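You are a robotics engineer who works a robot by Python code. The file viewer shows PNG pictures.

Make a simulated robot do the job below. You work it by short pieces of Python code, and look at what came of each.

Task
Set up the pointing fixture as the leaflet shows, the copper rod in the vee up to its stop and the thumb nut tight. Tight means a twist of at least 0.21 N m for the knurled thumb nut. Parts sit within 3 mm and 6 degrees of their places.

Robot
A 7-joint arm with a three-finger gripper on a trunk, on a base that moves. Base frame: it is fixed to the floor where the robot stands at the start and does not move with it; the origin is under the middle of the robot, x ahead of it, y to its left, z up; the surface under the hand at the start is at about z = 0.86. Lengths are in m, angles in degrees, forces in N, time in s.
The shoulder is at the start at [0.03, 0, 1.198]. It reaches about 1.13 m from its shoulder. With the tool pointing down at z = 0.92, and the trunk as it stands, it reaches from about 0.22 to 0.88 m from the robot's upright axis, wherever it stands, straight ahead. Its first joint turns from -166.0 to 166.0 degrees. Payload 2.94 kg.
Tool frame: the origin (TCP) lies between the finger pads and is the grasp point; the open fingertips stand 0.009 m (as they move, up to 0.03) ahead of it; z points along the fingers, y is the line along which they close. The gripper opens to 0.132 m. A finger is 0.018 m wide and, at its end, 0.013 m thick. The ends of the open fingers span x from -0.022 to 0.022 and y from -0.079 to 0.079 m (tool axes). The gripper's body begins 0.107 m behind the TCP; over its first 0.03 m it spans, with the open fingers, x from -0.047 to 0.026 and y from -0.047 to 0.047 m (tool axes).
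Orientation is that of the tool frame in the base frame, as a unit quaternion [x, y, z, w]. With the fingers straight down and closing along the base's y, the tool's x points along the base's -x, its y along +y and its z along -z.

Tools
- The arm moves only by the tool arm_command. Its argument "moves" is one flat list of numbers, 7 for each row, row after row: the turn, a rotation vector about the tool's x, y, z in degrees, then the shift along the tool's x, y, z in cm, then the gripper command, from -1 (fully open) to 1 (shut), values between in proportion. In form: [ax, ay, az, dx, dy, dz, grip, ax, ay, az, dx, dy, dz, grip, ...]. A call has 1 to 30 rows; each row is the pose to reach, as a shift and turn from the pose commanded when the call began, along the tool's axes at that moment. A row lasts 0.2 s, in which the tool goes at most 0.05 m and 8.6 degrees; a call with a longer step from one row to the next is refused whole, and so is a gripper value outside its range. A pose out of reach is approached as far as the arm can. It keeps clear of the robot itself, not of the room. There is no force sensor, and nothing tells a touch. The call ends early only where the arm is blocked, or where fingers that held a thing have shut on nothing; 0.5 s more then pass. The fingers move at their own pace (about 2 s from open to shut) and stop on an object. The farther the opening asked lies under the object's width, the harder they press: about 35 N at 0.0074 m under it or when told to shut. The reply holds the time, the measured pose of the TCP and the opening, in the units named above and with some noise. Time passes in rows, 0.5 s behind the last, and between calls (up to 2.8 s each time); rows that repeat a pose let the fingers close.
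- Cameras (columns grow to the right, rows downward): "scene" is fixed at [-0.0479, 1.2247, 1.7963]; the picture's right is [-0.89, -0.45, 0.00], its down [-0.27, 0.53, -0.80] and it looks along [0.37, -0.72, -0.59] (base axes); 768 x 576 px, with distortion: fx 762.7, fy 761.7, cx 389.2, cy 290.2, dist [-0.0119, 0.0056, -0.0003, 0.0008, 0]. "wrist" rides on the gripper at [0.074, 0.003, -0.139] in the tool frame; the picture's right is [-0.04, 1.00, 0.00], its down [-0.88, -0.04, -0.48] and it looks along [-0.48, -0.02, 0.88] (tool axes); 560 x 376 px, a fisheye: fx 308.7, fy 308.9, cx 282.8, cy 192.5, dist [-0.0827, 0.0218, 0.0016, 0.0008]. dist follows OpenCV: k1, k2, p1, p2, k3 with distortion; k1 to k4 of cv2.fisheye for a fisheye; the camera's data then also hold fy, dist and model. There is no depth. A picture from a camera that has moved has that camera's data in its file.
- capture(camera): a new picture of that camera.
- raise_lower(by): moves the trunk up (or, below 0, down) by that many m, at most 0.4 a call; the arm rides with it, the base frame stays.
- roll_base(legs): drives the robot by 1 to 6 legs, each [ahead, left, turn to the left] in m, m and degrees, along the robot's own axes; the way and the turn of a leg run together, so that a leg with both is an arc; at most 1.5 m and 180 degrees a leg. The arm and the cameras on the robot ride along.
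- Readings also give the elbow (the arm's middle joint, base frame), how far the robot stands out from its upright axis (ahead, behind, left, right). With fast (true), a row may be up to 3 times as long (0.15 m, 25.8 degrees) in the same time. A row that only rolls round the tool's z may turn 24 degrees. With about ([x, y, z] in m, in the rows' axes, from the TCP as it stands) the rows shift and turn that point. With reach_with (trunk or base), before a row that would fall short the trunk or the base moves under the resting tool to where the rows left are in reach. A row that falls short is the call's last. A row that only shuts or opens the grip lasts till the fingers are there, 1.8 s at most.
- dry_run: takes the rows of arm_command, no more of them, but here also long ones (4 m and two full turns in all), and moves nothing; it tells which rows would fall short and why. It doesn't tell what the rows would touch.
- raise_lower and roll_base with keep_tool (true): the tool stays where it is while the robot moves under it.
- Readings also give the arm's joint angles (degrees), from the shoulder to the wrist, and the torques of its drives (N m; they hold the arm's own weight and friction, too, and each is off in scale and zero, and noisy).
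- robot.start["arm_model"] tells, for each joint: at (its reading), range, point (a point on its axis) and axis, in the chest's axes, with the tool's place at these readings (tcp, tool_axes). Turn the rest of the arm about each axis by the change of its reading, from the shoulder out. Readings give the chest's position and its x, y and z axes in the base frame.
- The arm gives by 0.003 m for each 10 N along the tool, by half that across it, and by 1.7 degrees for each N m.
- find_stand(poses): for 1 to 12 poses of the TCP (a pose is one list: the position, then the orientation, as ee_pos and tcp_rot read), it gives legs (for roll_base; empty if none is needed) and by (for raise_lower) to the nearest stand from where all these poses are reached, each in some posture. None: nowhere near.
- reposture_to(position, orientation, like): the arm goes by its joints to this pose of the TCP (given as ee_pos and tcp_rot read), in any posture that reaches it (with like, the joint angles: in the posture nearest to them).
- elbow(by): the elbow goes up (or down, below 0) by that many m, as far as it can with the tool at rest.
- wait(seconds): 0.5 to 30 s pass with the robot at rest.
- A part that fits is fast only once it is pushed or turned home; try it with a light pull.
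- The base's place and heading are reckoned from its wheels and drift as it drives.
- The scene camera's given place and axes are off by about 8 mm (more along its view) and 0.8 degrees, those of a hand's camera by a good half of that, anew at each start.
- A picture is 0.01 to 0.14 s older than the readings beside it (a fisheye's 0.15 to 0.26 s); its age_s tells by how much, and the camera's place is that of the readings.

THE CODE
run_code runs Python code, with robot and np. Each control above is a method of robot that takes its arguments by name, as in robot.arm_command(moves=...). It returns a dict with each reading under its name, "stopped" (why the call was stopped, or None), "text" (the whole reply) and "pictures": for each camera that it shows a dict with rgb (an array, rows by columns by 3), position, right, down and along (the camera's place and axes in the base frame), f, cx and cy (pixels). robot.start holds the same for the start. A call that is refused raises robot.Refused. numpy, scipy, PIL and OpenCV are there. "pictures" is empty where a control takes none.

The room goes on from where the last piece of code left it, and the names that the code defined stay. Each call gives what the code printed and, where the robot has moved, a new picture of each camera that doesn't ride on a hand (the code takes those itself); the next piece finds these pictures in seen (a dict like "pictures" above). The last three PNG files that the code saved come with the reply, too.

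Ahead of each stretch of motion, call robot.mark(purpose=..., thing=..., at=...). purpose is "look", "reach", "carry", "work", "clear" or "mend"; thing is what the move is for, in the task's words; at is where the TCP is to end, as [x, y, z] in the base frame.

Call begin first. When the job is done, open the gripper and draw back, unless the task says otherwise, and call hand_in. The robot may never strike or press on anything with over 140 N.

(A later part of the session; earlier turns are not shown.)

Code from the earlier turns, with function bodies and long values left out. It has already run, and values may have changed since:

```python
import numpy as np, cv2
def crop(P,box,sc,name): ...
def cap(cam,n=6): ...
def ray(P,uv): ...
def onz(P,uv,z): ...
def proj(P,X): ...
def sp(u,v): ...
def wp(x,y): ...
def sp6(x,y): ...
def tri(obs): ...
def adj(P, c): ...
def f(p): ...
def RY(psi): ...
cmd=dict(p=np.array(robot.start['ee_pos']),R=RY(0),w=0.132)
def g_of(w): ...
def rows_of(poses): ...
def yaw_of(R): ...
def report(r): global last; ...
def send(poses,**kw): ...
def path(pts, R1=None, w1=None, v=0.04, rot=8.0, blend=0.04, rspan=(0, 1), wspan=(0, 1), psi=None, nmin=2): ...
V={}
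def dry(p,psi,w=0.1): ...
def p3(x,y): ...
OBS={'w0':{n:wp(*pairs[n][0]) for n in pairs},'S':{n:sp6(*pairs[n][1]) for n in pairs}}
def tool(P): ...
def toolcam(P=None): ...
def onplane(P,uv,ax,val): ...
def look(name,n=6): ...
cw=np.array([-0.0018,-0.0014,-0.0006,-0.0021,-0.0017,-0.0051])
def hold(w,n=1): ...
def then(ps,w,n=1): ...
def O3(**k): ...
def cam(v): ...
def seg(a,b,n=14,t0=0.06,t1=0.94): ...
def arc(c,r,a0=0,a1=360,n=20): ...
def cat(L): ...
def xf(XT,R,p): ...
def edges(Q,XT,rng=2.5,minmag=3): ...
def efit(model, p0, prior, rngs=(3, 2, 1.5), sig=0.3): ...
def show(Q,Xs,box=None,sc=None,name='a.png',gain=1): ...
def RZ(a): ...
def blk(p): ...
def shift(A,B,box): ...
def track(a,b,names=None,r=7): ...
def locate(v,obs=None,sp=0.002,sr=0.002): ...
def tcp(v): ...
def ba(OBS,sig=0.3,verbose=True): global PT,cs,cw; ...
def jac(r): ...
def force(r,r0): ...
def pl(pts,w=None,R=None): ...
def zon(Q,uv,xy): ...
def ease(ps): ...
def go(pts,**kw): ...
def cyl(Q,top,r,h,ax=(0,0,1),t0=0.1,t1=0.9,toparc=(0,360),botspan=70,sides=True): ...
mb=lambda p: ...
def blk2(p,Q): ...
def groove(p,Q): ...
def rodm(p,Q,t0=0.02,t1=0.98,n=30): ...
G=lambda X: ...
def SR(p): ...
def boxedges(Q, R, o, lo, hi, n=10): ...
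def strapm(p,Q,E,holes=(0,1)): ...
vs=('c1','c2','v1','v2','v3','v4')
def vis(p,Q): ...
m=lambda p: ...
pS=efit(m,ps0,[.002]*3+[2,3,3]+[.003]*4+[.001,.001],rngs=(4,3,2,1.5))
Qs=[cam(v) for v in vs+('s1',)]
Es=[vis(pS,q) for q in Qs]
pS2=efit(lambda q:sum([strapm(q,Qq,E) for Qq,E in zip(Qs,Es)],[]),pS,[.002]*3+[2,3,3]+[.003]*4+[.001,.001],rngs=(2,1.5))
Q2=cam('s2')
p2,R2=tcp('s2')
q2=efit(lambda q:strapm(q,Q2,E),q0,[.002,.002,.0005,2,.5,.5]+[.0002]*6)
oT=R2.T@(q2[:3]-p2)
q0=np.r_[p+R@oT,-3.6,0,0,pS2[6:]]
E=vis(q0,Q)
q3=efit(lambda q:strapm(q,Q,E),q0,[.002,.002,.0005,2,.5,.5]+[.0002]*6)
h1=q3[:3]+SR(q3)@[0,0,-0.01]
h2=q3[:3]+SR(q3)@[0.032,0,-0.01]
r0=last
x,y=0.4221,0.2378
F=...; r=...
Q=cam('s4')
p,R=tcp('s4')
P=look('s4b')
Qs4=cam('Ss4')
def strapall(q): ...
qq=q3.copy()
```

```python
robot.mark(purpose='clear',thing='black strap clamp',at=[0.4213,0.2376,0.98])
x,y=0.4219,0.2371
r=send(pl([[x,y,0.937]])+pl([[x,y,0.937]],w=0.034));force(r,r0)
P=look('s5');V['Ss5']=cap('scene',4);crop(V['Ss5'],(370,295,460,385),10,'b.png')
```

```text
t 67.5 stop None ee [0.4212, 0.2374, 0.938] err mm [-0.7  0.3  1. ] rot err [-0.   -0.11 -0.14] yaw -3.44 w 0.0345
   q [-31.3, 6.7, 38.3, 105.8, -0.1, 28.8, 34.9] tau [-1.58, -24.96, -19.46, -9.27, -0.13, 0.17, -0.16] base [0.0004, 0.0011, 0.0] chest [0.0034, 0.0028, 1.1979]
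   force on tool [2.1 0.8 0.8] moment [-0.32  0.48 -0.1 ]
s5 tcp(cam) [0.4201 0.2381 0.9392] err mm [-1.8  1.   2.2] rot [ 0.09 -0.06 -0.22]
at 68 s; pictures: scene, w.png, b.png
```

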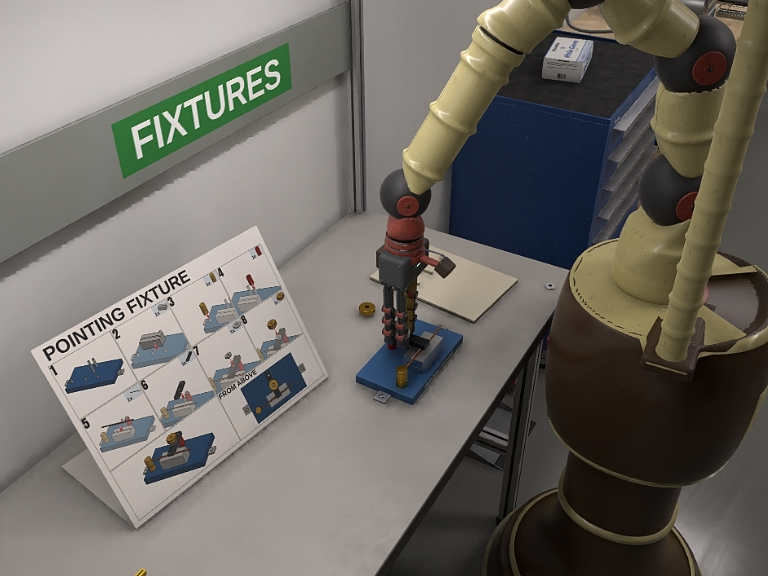

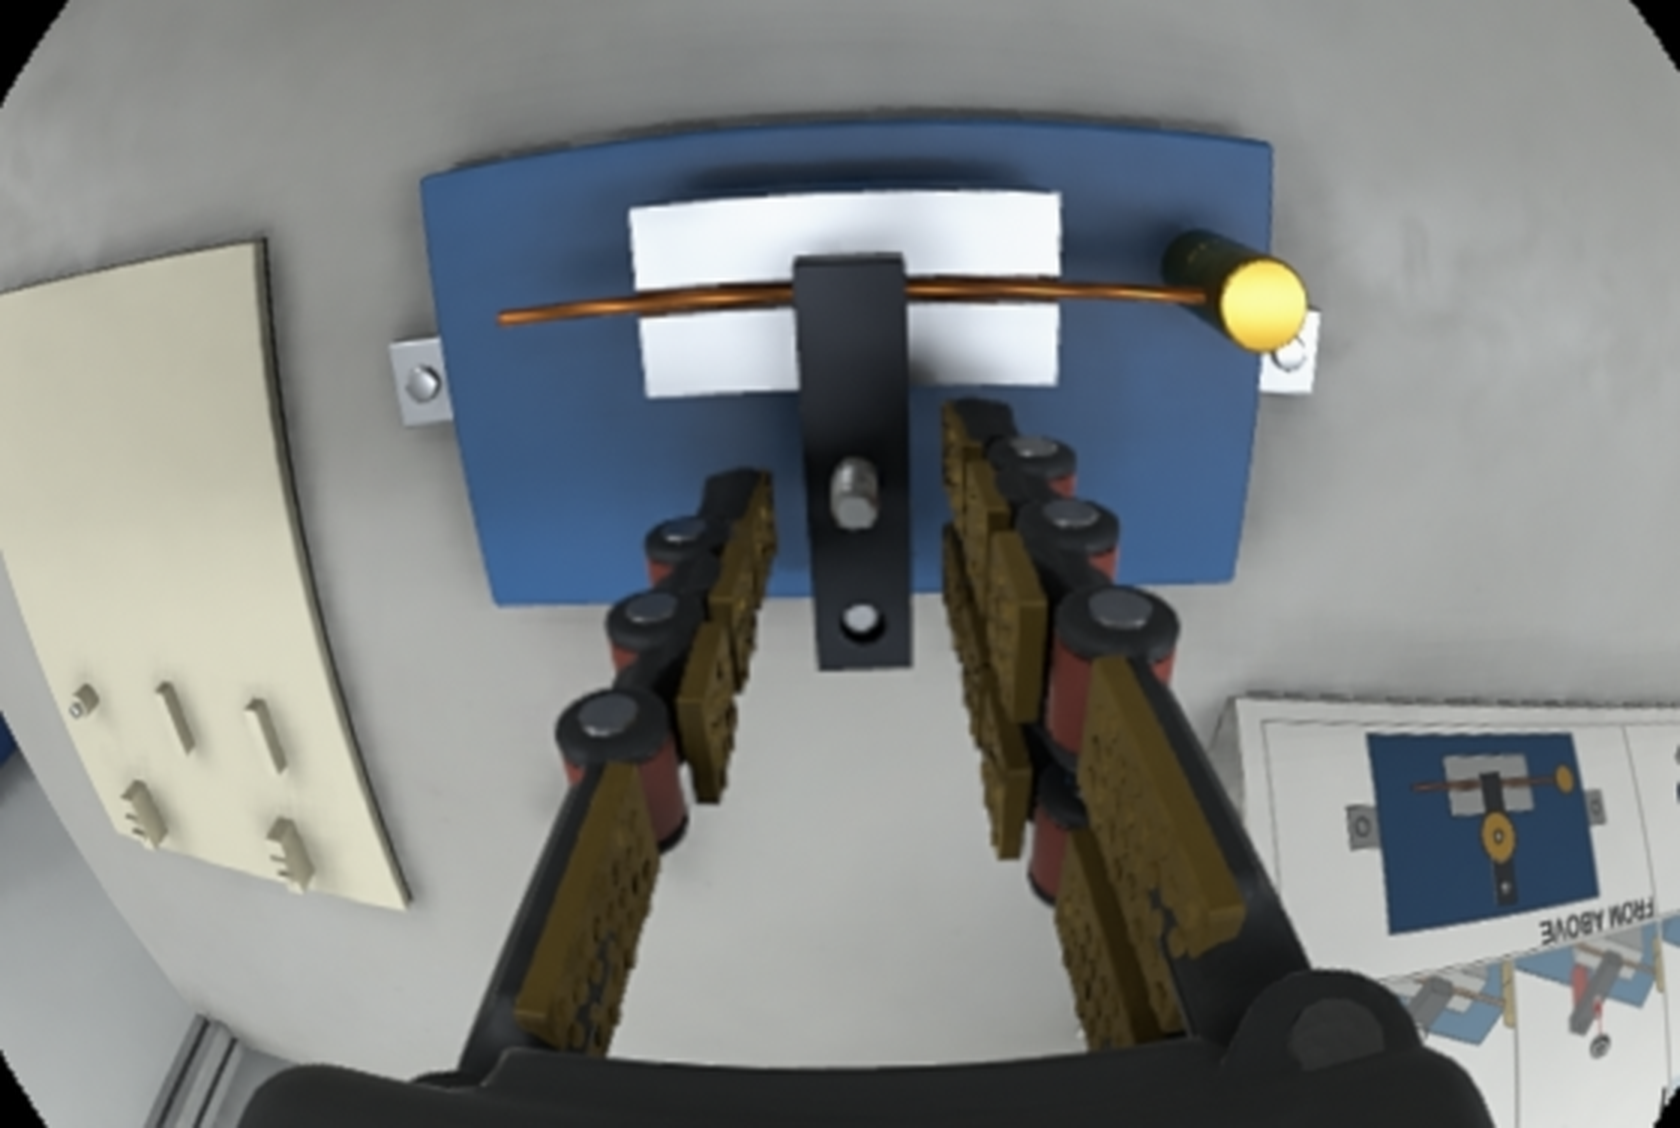

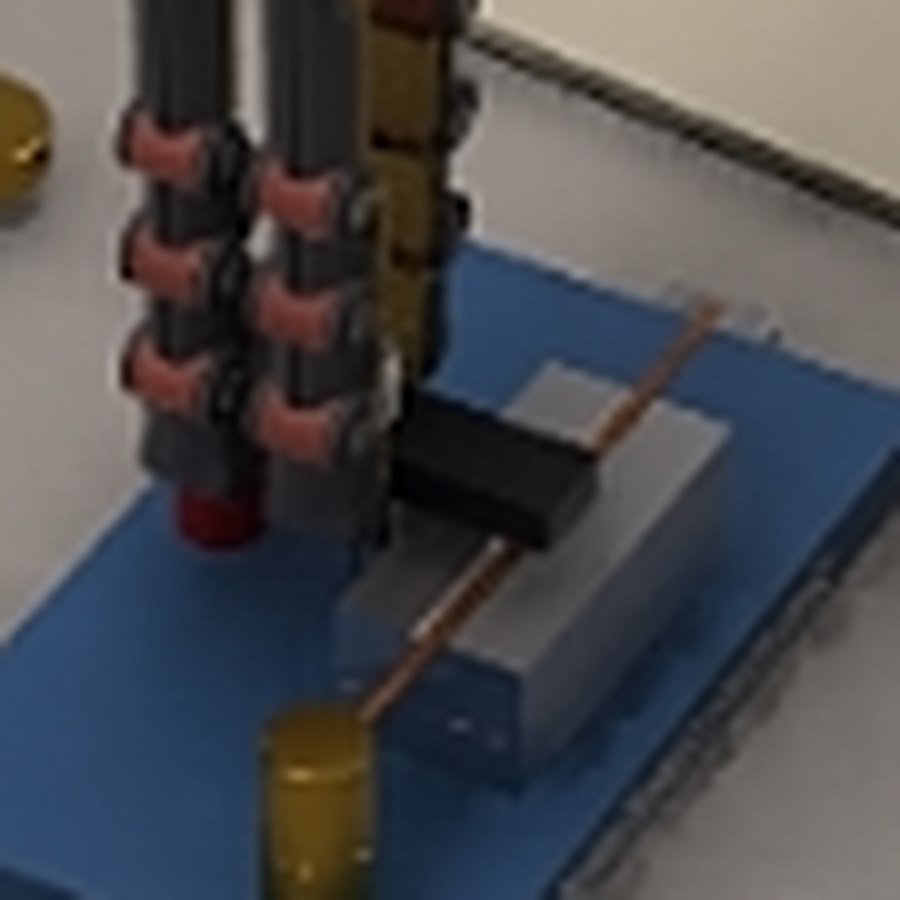

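```python
OBS['s5']=O3(pNm=(421,181),pNp=(1273,144),pFm=(495,605),pFp=(1234,581),bolt1=(421,384),bolt2=(1292,354),matB=(404,910),matA=(116,833),ball=(76,710),stud=(856,511),heel=(861,617))
locate('s5');Q=cam('s5')
q0=np.r_[0.4122,0.2382,0.916,-3.6,0,0,q3[6:]];E=vis(q0,Q);q5=efit(lambda q:strapm(q,Q,E,holes=(1,)),q0,[.002,.002,.002,2,2,.5]+[.0001]*6)
Qs=[cam(v) for v in('b1','b2','r1','r2')]
mw=lambda p:[(Q,cat([arc(p[:3],p[3],n=30),arc(p[:3],p[4]),cyl(Q,p[:3],p[3],p[5],toparc=None,sides=False,botspan=50)])) for Q in Qs]
pw=efit(mw,np.r_[PT['washer'],0.012,0.0046,0.0035],[.002]*6,rngs=(1.5,1))
show(Qs[1],[mw(pw)[1][1][0]])
robot.mark(purpose='reach',thing='washer',at=[0.2443,-0.110,0.8865])
go([[x,y,0.985],[0.2452,-0.110,0.975],[0.2452,-0.110,0.897]],psi=15,w1=0.038,v=0.045,blend=0.03,rspan=(0.1,0.8))
P=look('w1')
```

```text
s5 tcp [0.4217 0.2376 0.9375] vs cmd mm [-0.21  0.53  0.47] rot [-0.02 -0.06 -0.23] res 0.7128905838004586
fit [ 0.4124  0.2385  0.9159 -3.5241  0.0674 -0.1501  0.0416  0.043   0.0197
  0.0097  0.0045  0.0319] sd [0.0002 0.     0.0006 0.0762 0.7353 0.4888 0.0001 0.0001 0.0001 0.0001
 0.0001 0.0001] med res px 0.12 n 64
fit [ 0.2445 -0.1102  0.8603  0.0108  0.0042  0.0045] sd [0.     0.0001 0.0002 0.     0.     0.0001] med res px 0.17 n 218
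a.png box (97, 28, 156, 89) sc 12
15 rows
t 71.3 stop None ee [0.2446, -0.1122, 0.8986] err mm [-0.6 -2.2  1.6] rot err [-0.21 -0.14 -0.18] yaw 14.82 w 0.0371
   q [27.7, -12.7, 50.0, 131.8, -0.2, 10.6, -42.5] tau [-1.11, -12.81, -14.59, -6.66, -0.14, 0.27, -0.05] base [0.0004, 0.0011, 0.0] chest [0.0028, -0.0014, 1.1935]
w1 tcp(cam) [ 0.2444 -0.1115  0.8979] err mm [-0.8 -1.5  0.9] rot [-0.2   0.01 -0.19]
at 71 s; pictures: scene, a.png, w.png
```

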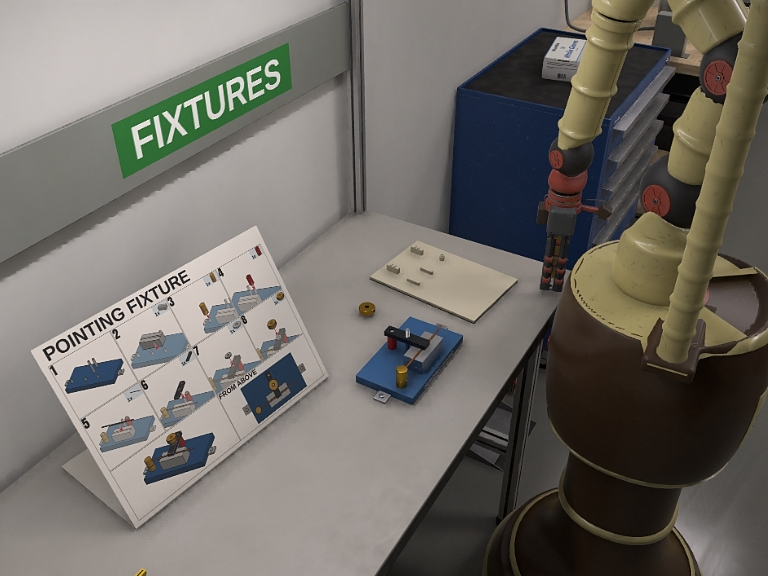

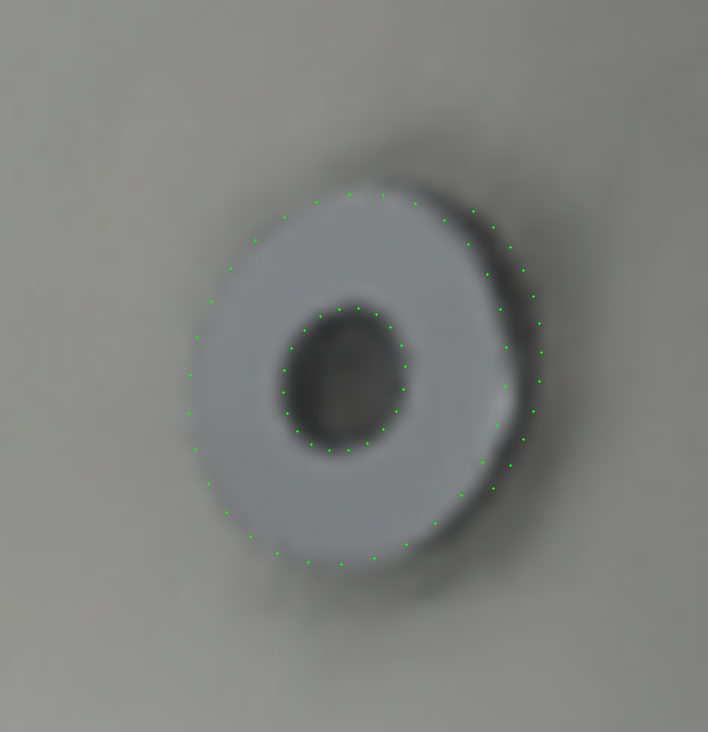

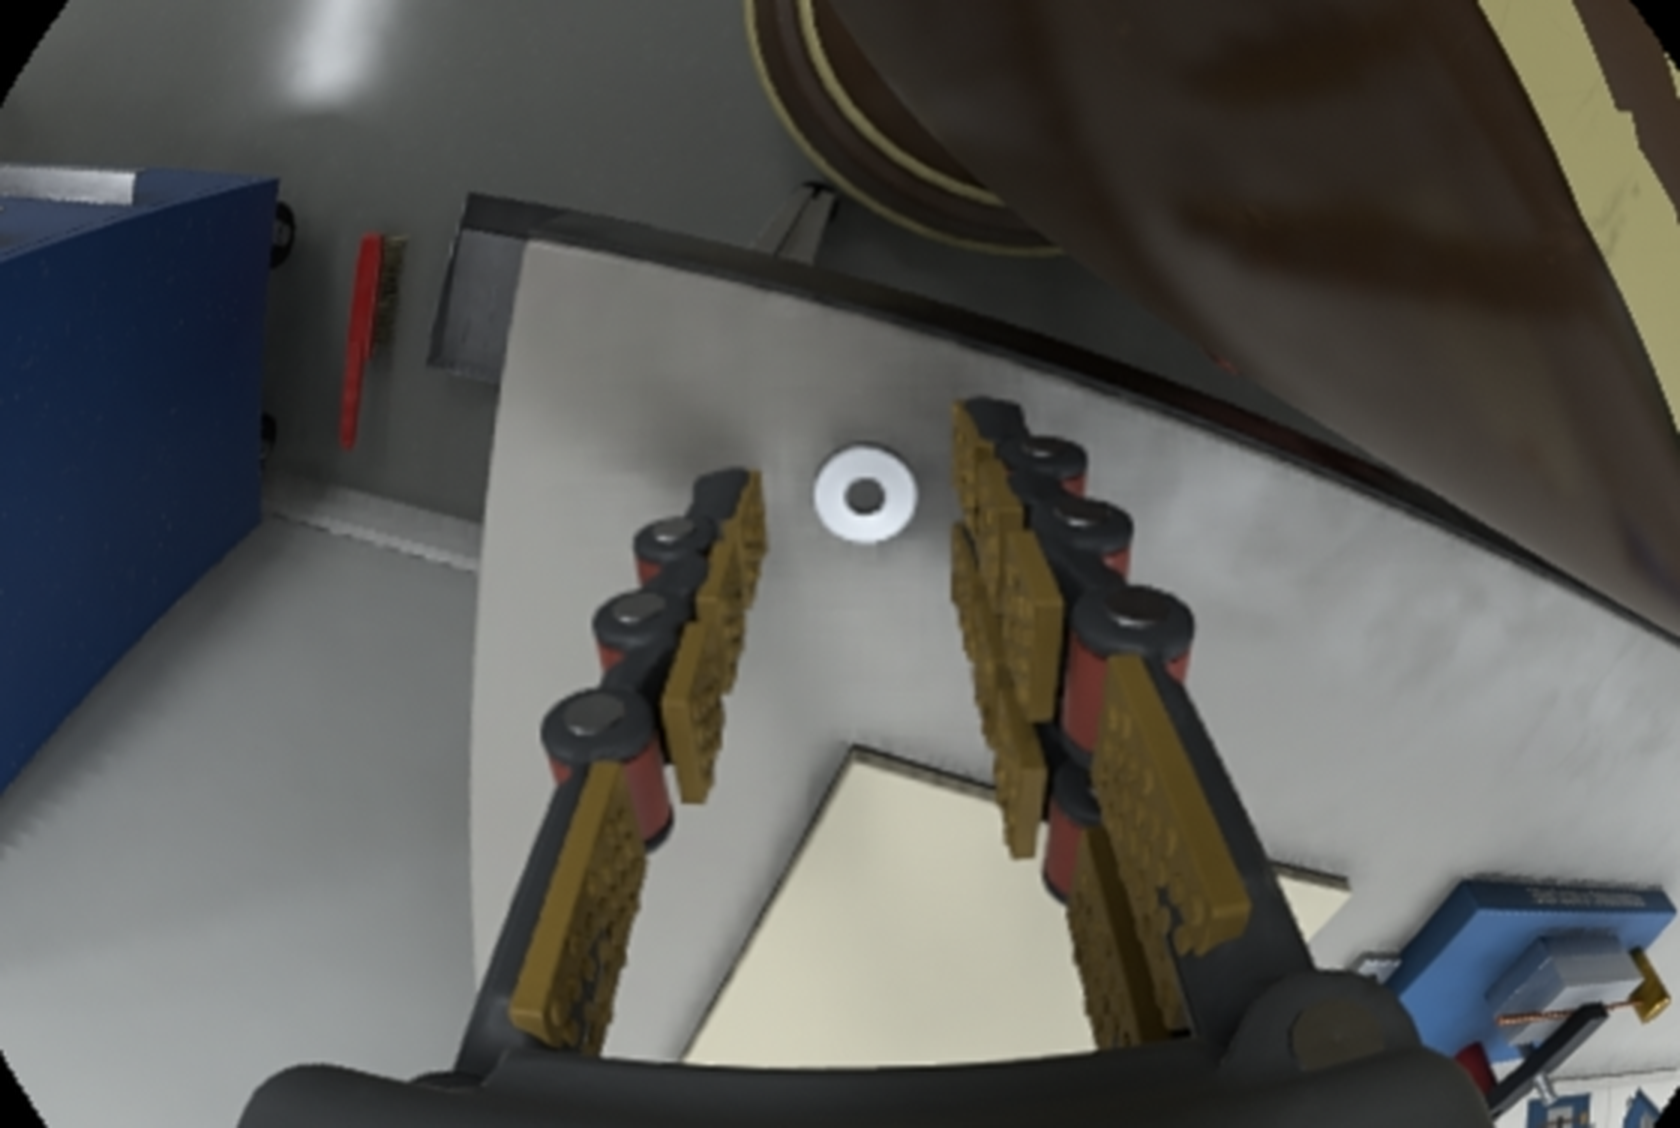

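```python
OBS['w1']=O3(washer=(865.5,496),matC=(856,760),pNm=(1485,908),pNp=(1677,910))
locate('w1',sp=0.0008);p,R=tcp('w1');c=onz(cam('w1'),OBS['w1']['washer'],0.8603);d=np.array([c[0],c[1],0.8864])-p;print(c,d)
assert np.linalg.norm(d[:2])<0.003
r0=last;a=cmd['p'].copy()
robot.mark(purpose='reach',thing='washer',at=[float(c[0]),float(c[1]),0.8864])
r=send(then(pl([a+d*[.7,.7,.4],a+d*[1,1,.75],a+d*[1,1,.95],a+d],w=0.032),0.013));force(r,r0)
P=look('w2')
```

```text
w1 tcp [ 0.2439 -0.1117  0.8983] vs cmd mm [-1.29 -1.67  1.33] rot [-0.16 -0.   -0.18] res 1.480998063398147
[ 0.2446 -0.1099  0.8603] [ 0.0007  0.0018 -0.0119]
t 73.7 stop None ee [0.2453, -0.1081, 0.8889] err mm [-0.6  0.1  3.8] rot err [0.   0.   0.06] yaw 15.06 w 0.021
   q [27.1, -11.3, 51.3, 130.8, 0.1, 9.3, -42.2] tau [-0.75, -12.45, -14.02, -5.92, -0.2, 0.12, -0.1] base [0.0004, 0.0011, 0.0] chest [0.0026, -0.0012, 1.1935]
   force on tool [0.9 1.  2.5] moment [ 0.06  0.17 -0.04]
w2 tcp(cam) [ 0.2453 -0.1082  0.8882] err mm [-0.6  0.   3.1] rot [-0.09  0.17 -0.1 ]
at 74 s; pictures: scene, w.png
```

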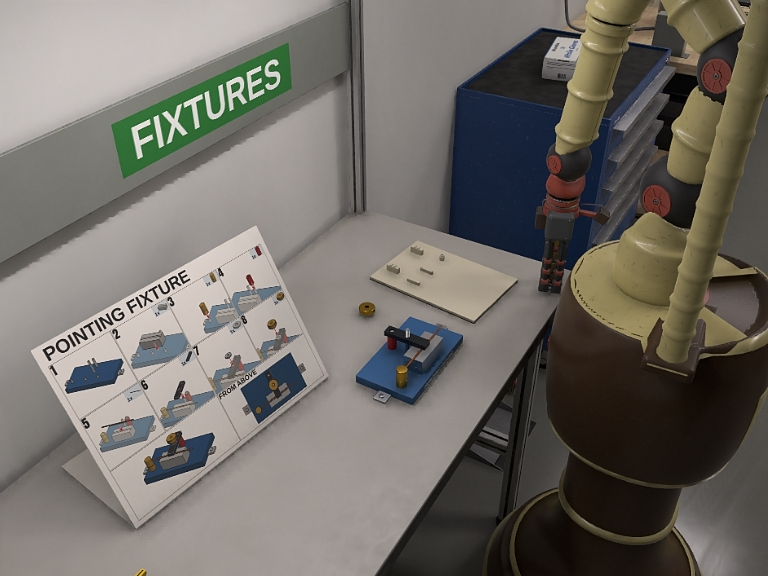

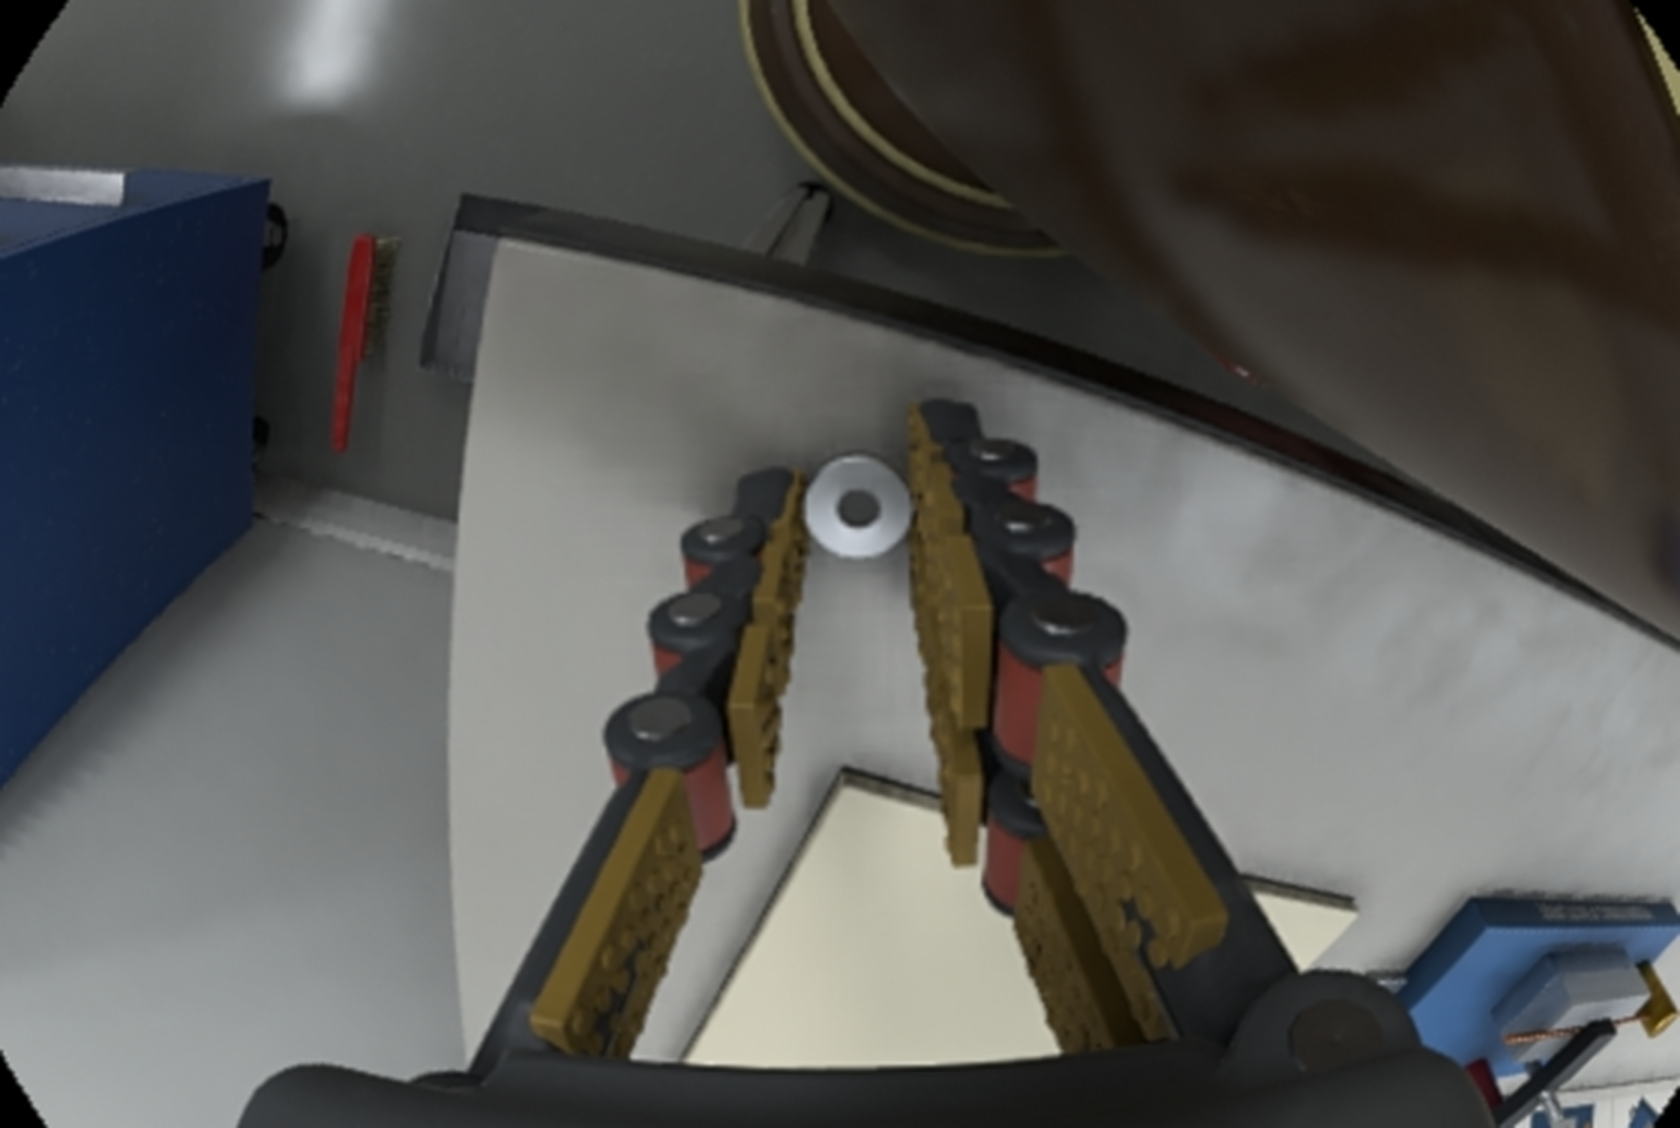

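```python
T=toolcam();wt=onplane(T,p3(858,508),0,0);print(wt)
a=cmd['p'].copy()
robot.mark(purpose='carry',thing='washer',at=[0.4122,0.2382,0.947])
go([[a[0]+0.001,a[1],0.935],[0.36,0.12,0.985],[0.4128,0.2376,0.985],[0.4128,0.2376,0.963]],psi=-3.5,v=0.042,blend=0.03,rspan=(0.1,0.85))
P=look('w3');V['Sw3']=cap('scene',4);crop(V['Sw3'],(370,295,460,385),10,'b.png')
```

```text
[0.     0.0001 0.0295]
15 rows
t 77.0 stop None ee [0.4121, 0.2386, 0.9646] err mm [-0.7  1.   1.6] rot err [-0.23  0.01  0.06] yaw -3.44 w 0.021
   q [-31.9, 2.6, 38.9, 105.8, -0.2, 32.6, 35.5] tau [-1.65, -23.39, -19.99, -10.76, -0.1, 0.19, -0.14] base [0.0004, 0.0011, 0.0] chest [0.0035, 0.0035, 1.1963]
w3 tcp(cam) [0.4117 0.2379 0.9628] err mm [-1.1  0.3 -0.2] rot [-0.25  0.34 -0.04]
at 77 s; pictures: scene, w.png, b.png
```

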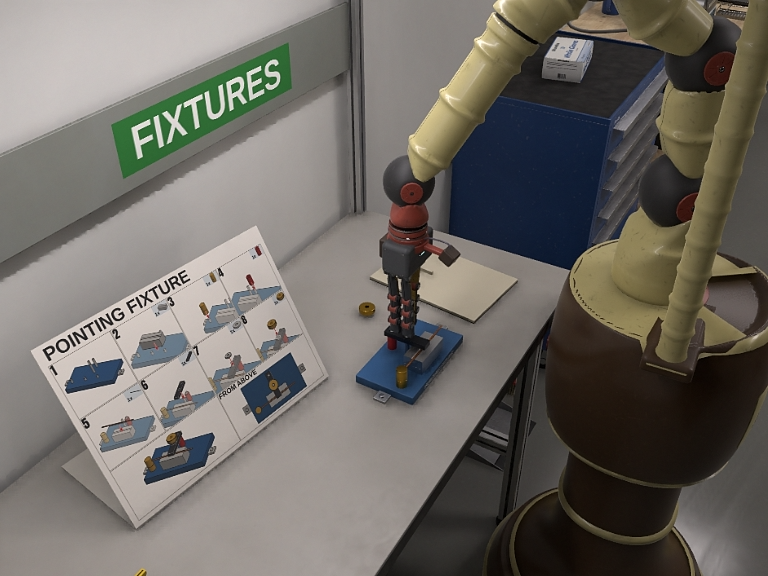

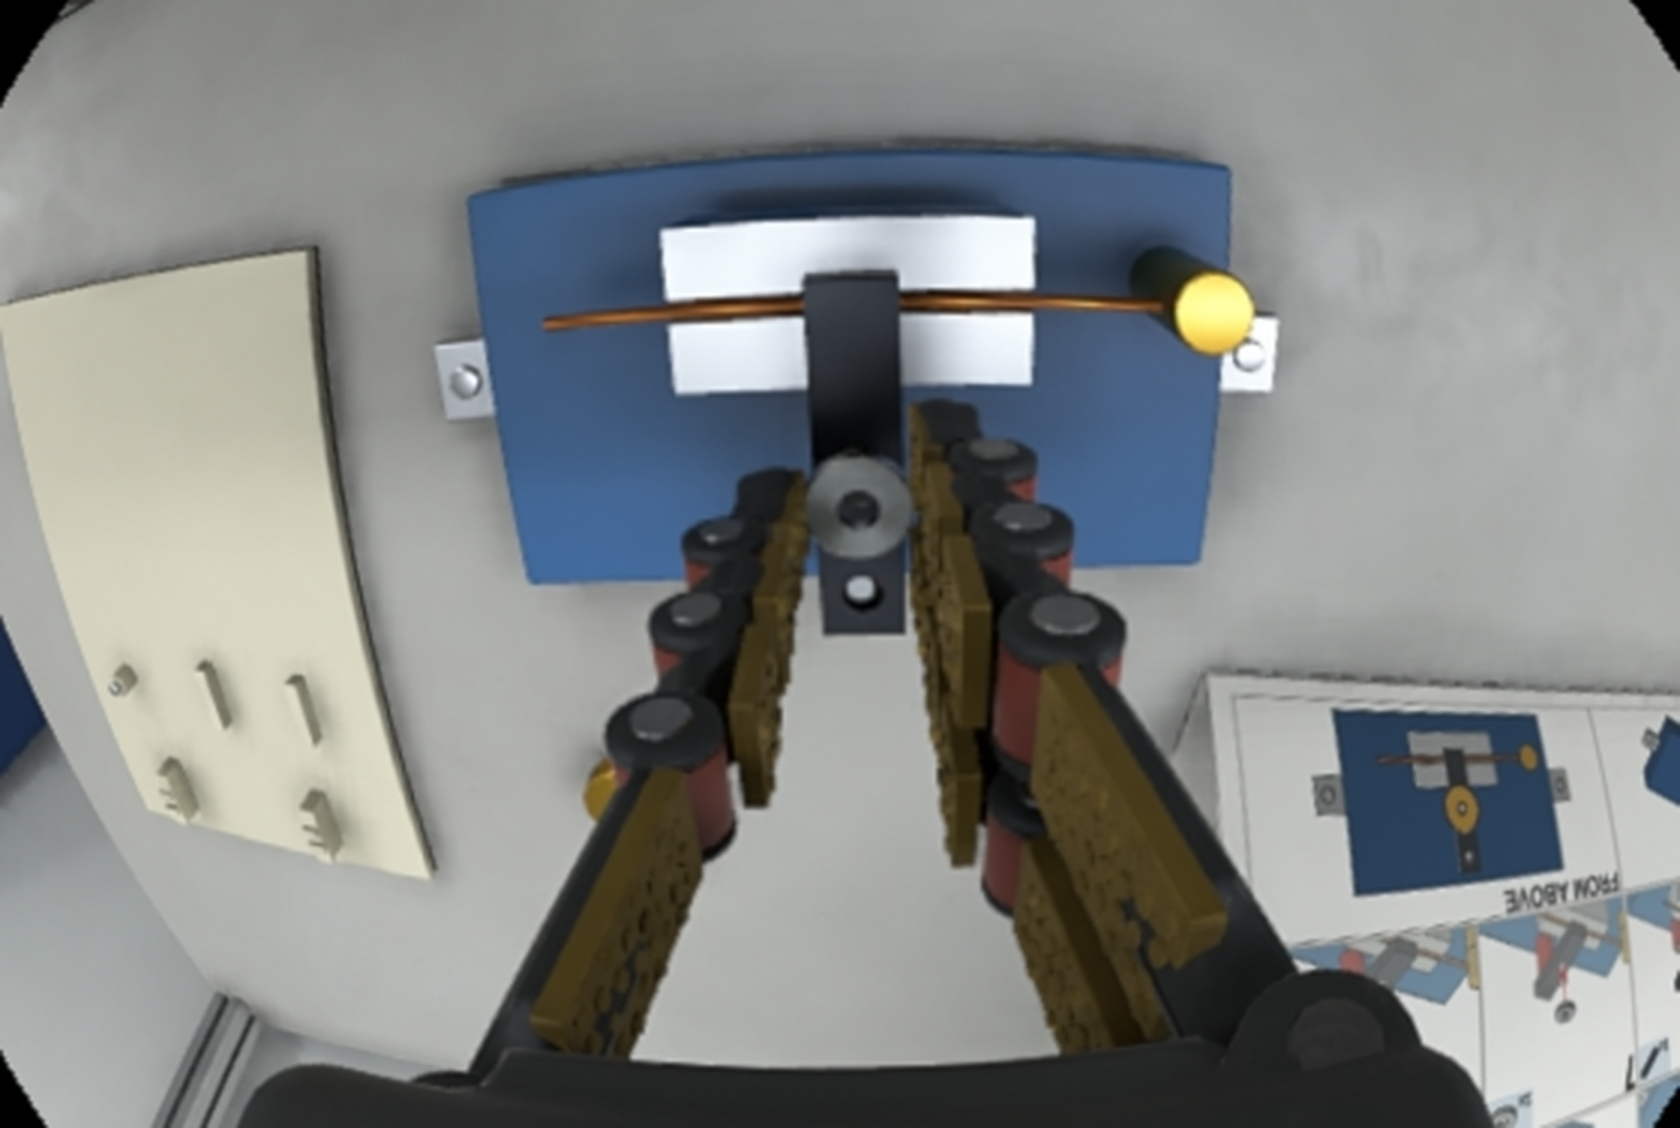

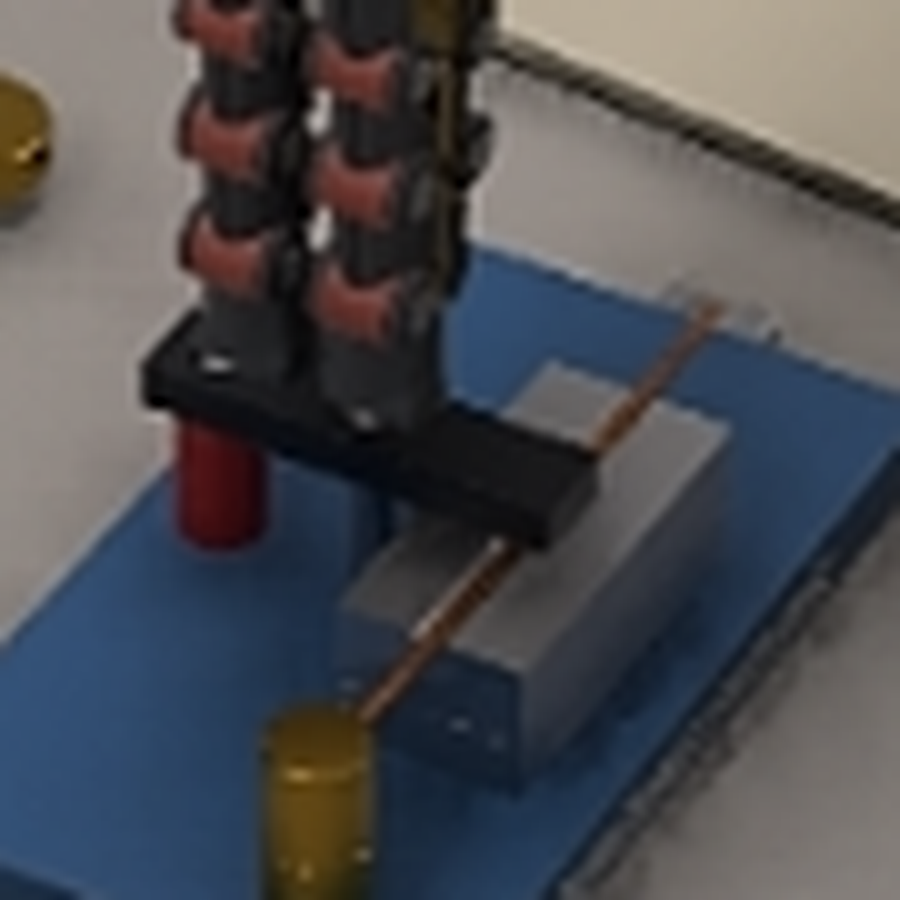

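```python
OBS['w3']=O3(pNm=(468,200),pNp=(1230,168),pFm=(528,583),pFp=(1200,562),bolt1=(464,382),bolt2=(1250,356),matB=(430,879),matA=(149,808),ball=(116,689),heel=(860,588))
locate('w3');Q=cam('w3');p,R=tcp('w3')
zt=p[2]-0.0275
m=lambda q:[(Q,cat([arc([q[0],q[1],zt],q[2],-70,70,14),arc([q[0],q[1],zt],q[2],110,250,14),arc([q[0],q[1],zt],q[3])]))]
q=efit(m,np.r_[onz(Q,p3(858.5,509),zt)[:2],0.011,0.0045],[.001]*4,rngs=(1.5,1))
print(q[:2]-p[:2],PT['stud'][:2]-q[:2],zt-0.004-PT['stud'][2])
show(Q,[m(q)[0][1][0],arc(PT['stud'],.004)[0],arc(PT['stud']-[0,0,0.014],.004)[0]],box=(255,135,320,205),gain=2)
```

```text
w3 tcp [0.4141 0.2389 0.9642] vs cmd mm [1.29 1.33 1.23] rot [-0.35  0.3  -0.06] res 0.8203411556327467
fit [0.4136 0.239  0.0105 0.0042] sd [0.0001 0.     0.0001 0.    ] med res px 0.1 n 43
[-0.0005  0.0001] [-0.0014 -0.0008] 0.0026130175892222773
a.png box (255, 135, 320, 205) sc 12
at 77 s; pictures: a.png
```

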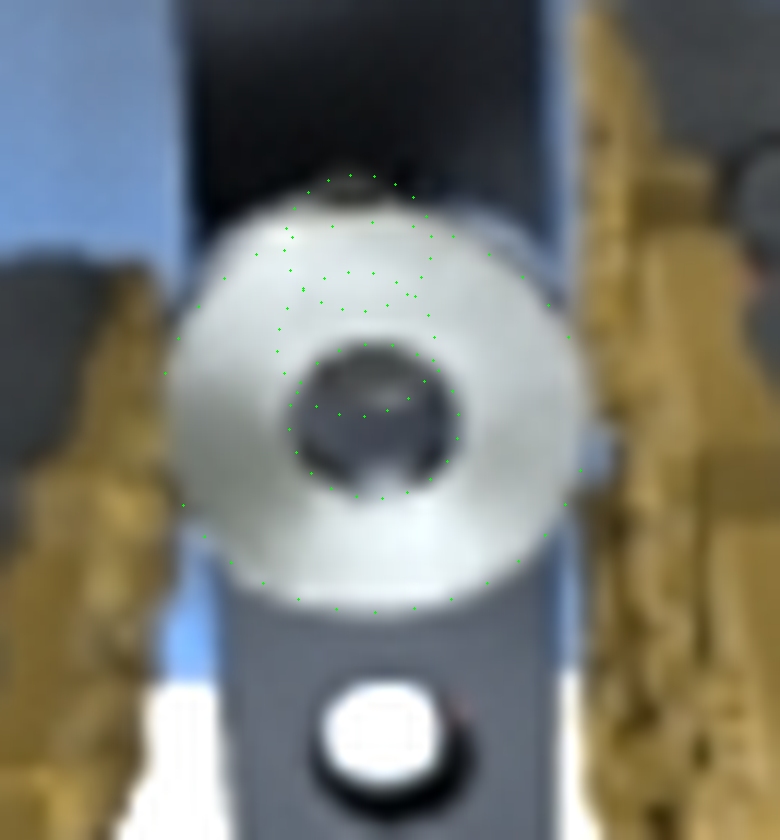

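```python
send(pl([[0.4123,0.2372,0.9620],[0.4123,0.2372,0.9618]]))
P=look('w4')
def track2(a,b,r=6):
    out={}
    A=V[a]['rgb'].mean(2).astype(np.float32);B=V[b]['rgb'].mean(2).astype(np.float32)
    for n,u in OBS[a].items():
        if n not in PT: continue
        g=np.array(u)+proj(adj(V[b],cw),PT[n])[0]-proj(cam(a),PT[n])[0]
        t=cv2.getRectSubPix(A,(2*r+1,2*r+1),(float(u[0]),float(u[1])));s=cv2.getRectSubPix(B,(2*r+15,2*r+15),(float(g[0]),float(g[1])))
        c=cv2.matchTemplate(s,t,cv2.TM_CCOEFF_NORMED);iy,ix=np.unravel_index(c.argmax(),c.shape)
        M=np.array([[1,0,ix],[0,1,iy]],np.float32)
        try: cc,M=cv2.findTransformECC(t,s,M,cv2.MOTION_TRANSLATION,(3,50,1e-5),None,1)
        except Exception: continue
        if cc>0.95: out[n]=(g[0]+M[0,2]-7,g[1]+M[1,2]-7)
    return out
OBS['w4']=track2('w3','w4');print(list(OBS['w4']))
locate('w4');Q=cam('w4');p,R=tcp('w4');zt=p[2]-0.0275
q=efit(m,np.r_[onz(Q,p3(858.5,509),zt)[:2],0.011,0.0045],[.001]*4,rngs=(1.5,1))
print(q[:2]-p[:2],PT['stud'][:2]-q[:2],zt-0.004-PT['stud'][2])
show(Q,[m(q)[0][1][0],arc(PT['stud'],.004)[0]],box=(255,135,320,205),gain=2,name='w.png')
```

```text
t 78.4 stop None ee [0.4116, 0.2373, 0.965] err mm [-0.7  0.1  3.2] rot err [-0.23  0.01  0.06] yaw -3.44 w 0.021
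   q [-31.8, 2.5, 39.0, 106.1, -0.1, 32.5, 35.4] tau [-0.53, -23.55, -19.88, -10.53, -0.05, 0.38, -0.13] base [0.0004, 0.0011, 0.0] chest [0.0037, 0.0036, 1.1963]
w4 tcp(cam) [0.4122 0.2369 0.9634] err mm [-0.1 -0.3  1.6] rot [-0.25  0.24  0.05]
['pNm', 'pNp', 'pFm', 'pFp', 'bolt1', 'bolt2', 'matB', 'matA', 'ball', 'heel']
w4 tcp [0.4126 0.2383 0.9621] vs cmd mm [0.31 1.1  0.25] rot [-0.35  0.25 -0.03] res 0.8038926760551135
fit [0.4121 0.2383 0.0106 0.0041] sd [0.0001 0.     0.0001 0.    ] med res px 0.16 n 41
[-0.0005 -0.    ] [ 0.0001 -0.0001] 0.00043729971454409267
w.png box (255, 135, 320, 205) sc 12
at 78 s; pictures: scene, w.png
```

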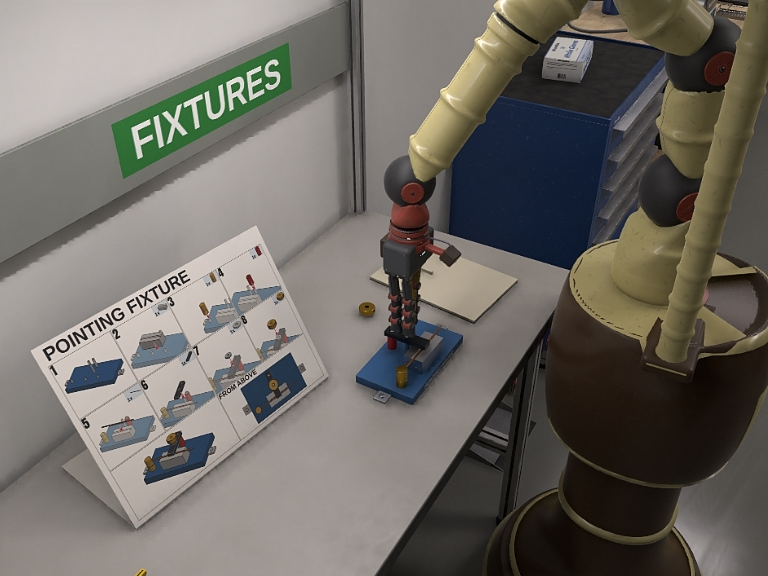

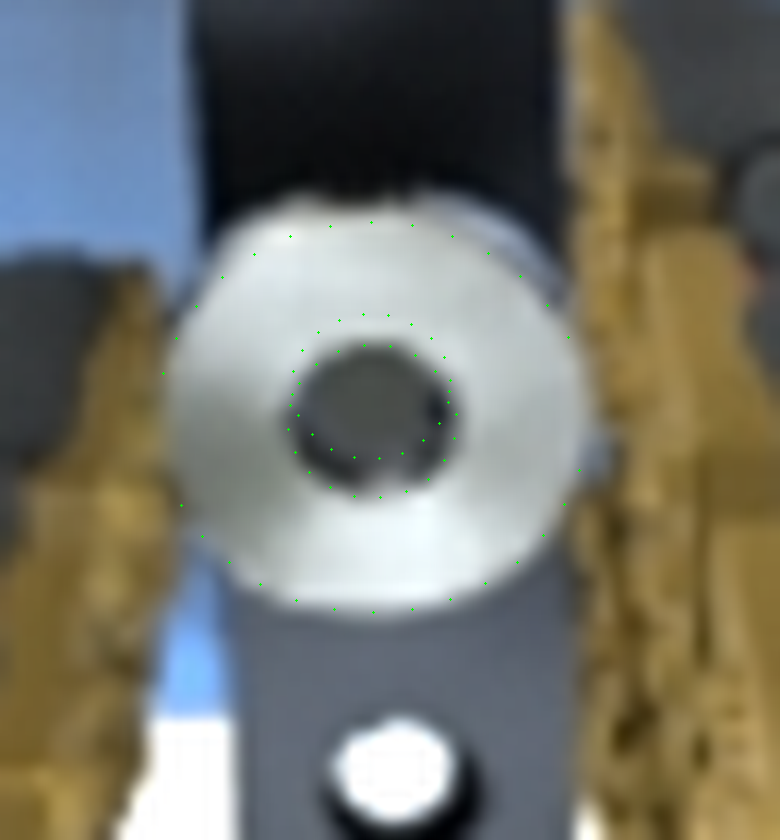

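```python
r0=last;x,y=0.4123,0.2372
r=send(pl([[x,y,z] for z in(0.960,0.958,0.9565)]))
F=force(r,r0)
if F[2]<5:
    r=send(pl([[x,y,z] for z in(0.953,0.9495,0.9475,0.947)]));F=force(r,r0)
P=look('w5')
```

```text
t 79.3 stop None ee [0.4116, 0.2364, 0.9584] err mm [-0.7 -0.8  1.9] rot err [-0.23  0.01  0.06] yaw -3.44 w 0.021
   q [-31.8, 2.9, 39.3, 106.0, -0.1, 31.7, 35.3] tau [-0.77, -22.49, -19.1, -10.37, -0.19, 0.64, -0.18] base [0.0004, 0.0011, 0.0] chest [0.0037, 0.0037, 1.1963]
   force on tool [0.1 0.1 1. ] moment [ 0.16 -0.09 -0.05]
t 80.5 stop None ee [0.4107, 0.238, 0.9489] err mm [-1.6  0.8  1.9] rot err [-0.22  0.24 -0.05] yaw -3.55 w 0.021
   q [-31.9, 3.8, 39.9, 105.6, -0.2, 30.7, 35.5] tau [-1.31, -23.81, -20.1, -10.48, -0.14, 0.16, -0.17] base [0.0004, 0.0011, 0.0] chest [0.0037, 0.0036, 1.1963]
   force on tool [ 0.2 -0.8  0.3] moment [ 0.08  0.17 -0.05]
w5 tcp(cam) [0.4129 0.2372 0.9469] err mm [ 0.6 -0.  -0.1] rot [-0.37  0.23  0.09]
at 81 s; pictures: scene, w.png
```

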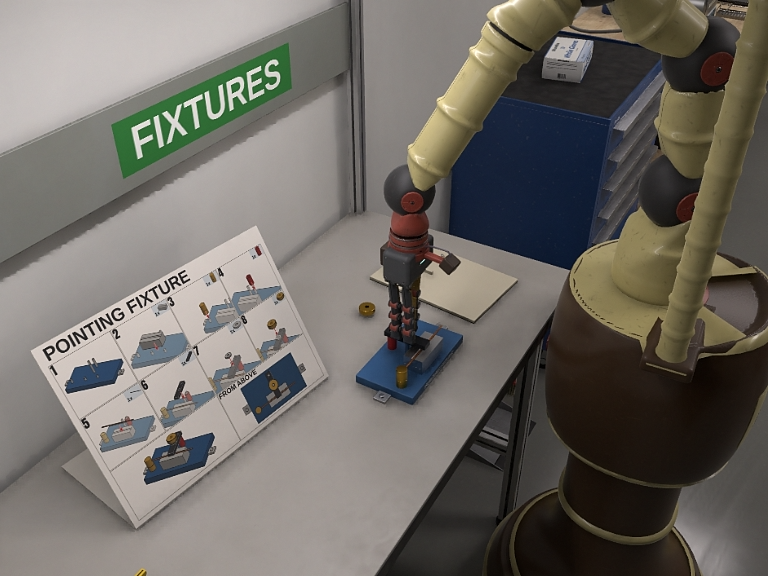

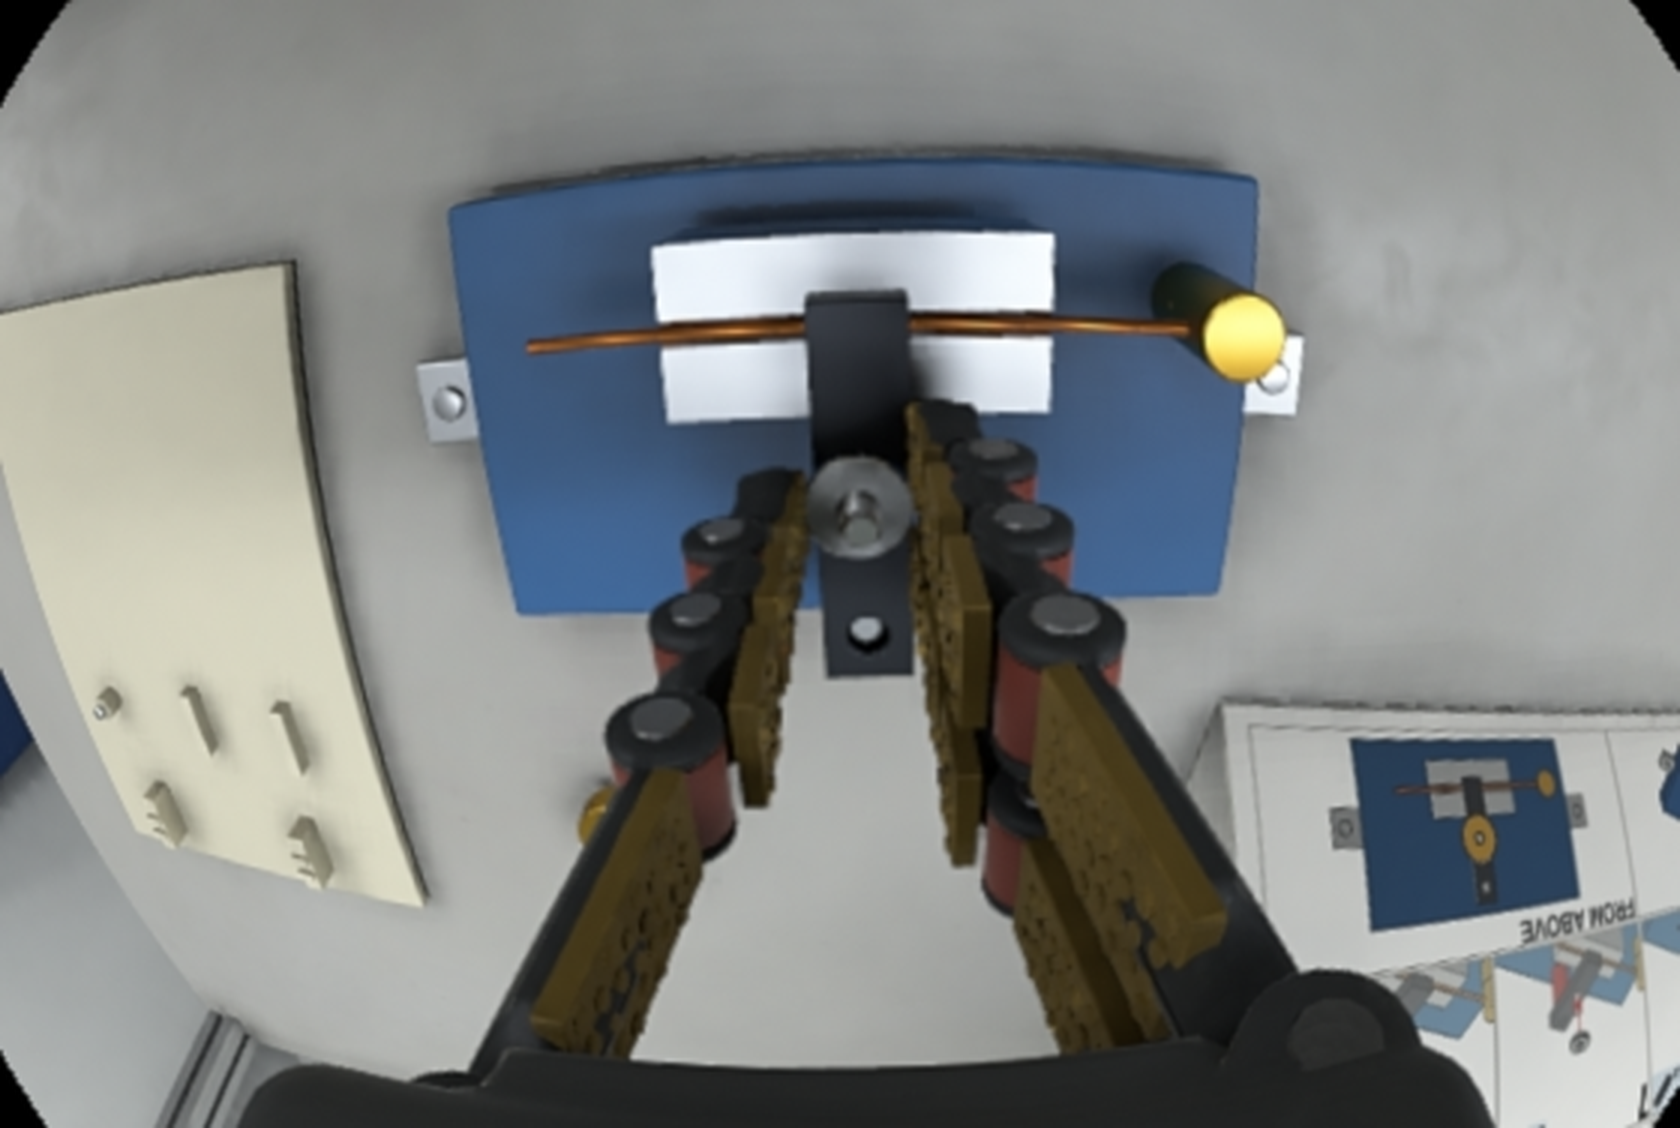

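```python
robot.mark(purpose='clear',thing='washer',at=[x,y,0.975])
send(hold(0.036))
robot.mark(purpose='reach',thing='knurled thumb nut',at=[0.5454,0.1451,0.893])
go([[x,y,0.982],[0.546,0.145,0.972],[0.546,0.145,0.915]],psi=95,w1=0.048,v=0.04,blend=0.025,rspan=(0.08,0.93),wspan=(0.0,0.3),rot=8.4)
P=look('n1')
```

```text
t 81.5 stop None ee [0.412, 0.2383, 0.9487] err mm [-0.3  1.1  1.7] rot err [-0.12 -0.11  0.06] yaw -3.44 w 0.0358
   q [-31.9, 3.5, 40.0, 105.9, -0.3, 30.3, 35.7] tau [-1.1, -24.02, -20.14, -9.68, -0.11, 0.29, -0.12] base [0.0004, 0.0011, 0.0] chest [0.0037, 0.0036, 1.1963]
19 rows
t 85.6 stop None ee [0.5444, 0.1449, 0.9177] err mm [-1.6 -0.1  2.7] rot err [-0.24 -0.09 -0.06] yaw 94.94 w 0.0478
   q [-15.7, 16.2, 37.6, 92.8, -0.4, 33.1, -78.9] tau [-0.12, -28.74, -22.23, -10.68, -0.12, 0.21, -0.2] base [0.0004, 0.0011, 0.0] chest [0.0056, 0.0038, 1.1963]
n1 tcp(cam) [0.545  0.1443 0.9169] err mm [-1.  -0.7  1.9] rot [-0.34 -0.08 -0.07]
at 86 s; pictures: scene, w.png
```

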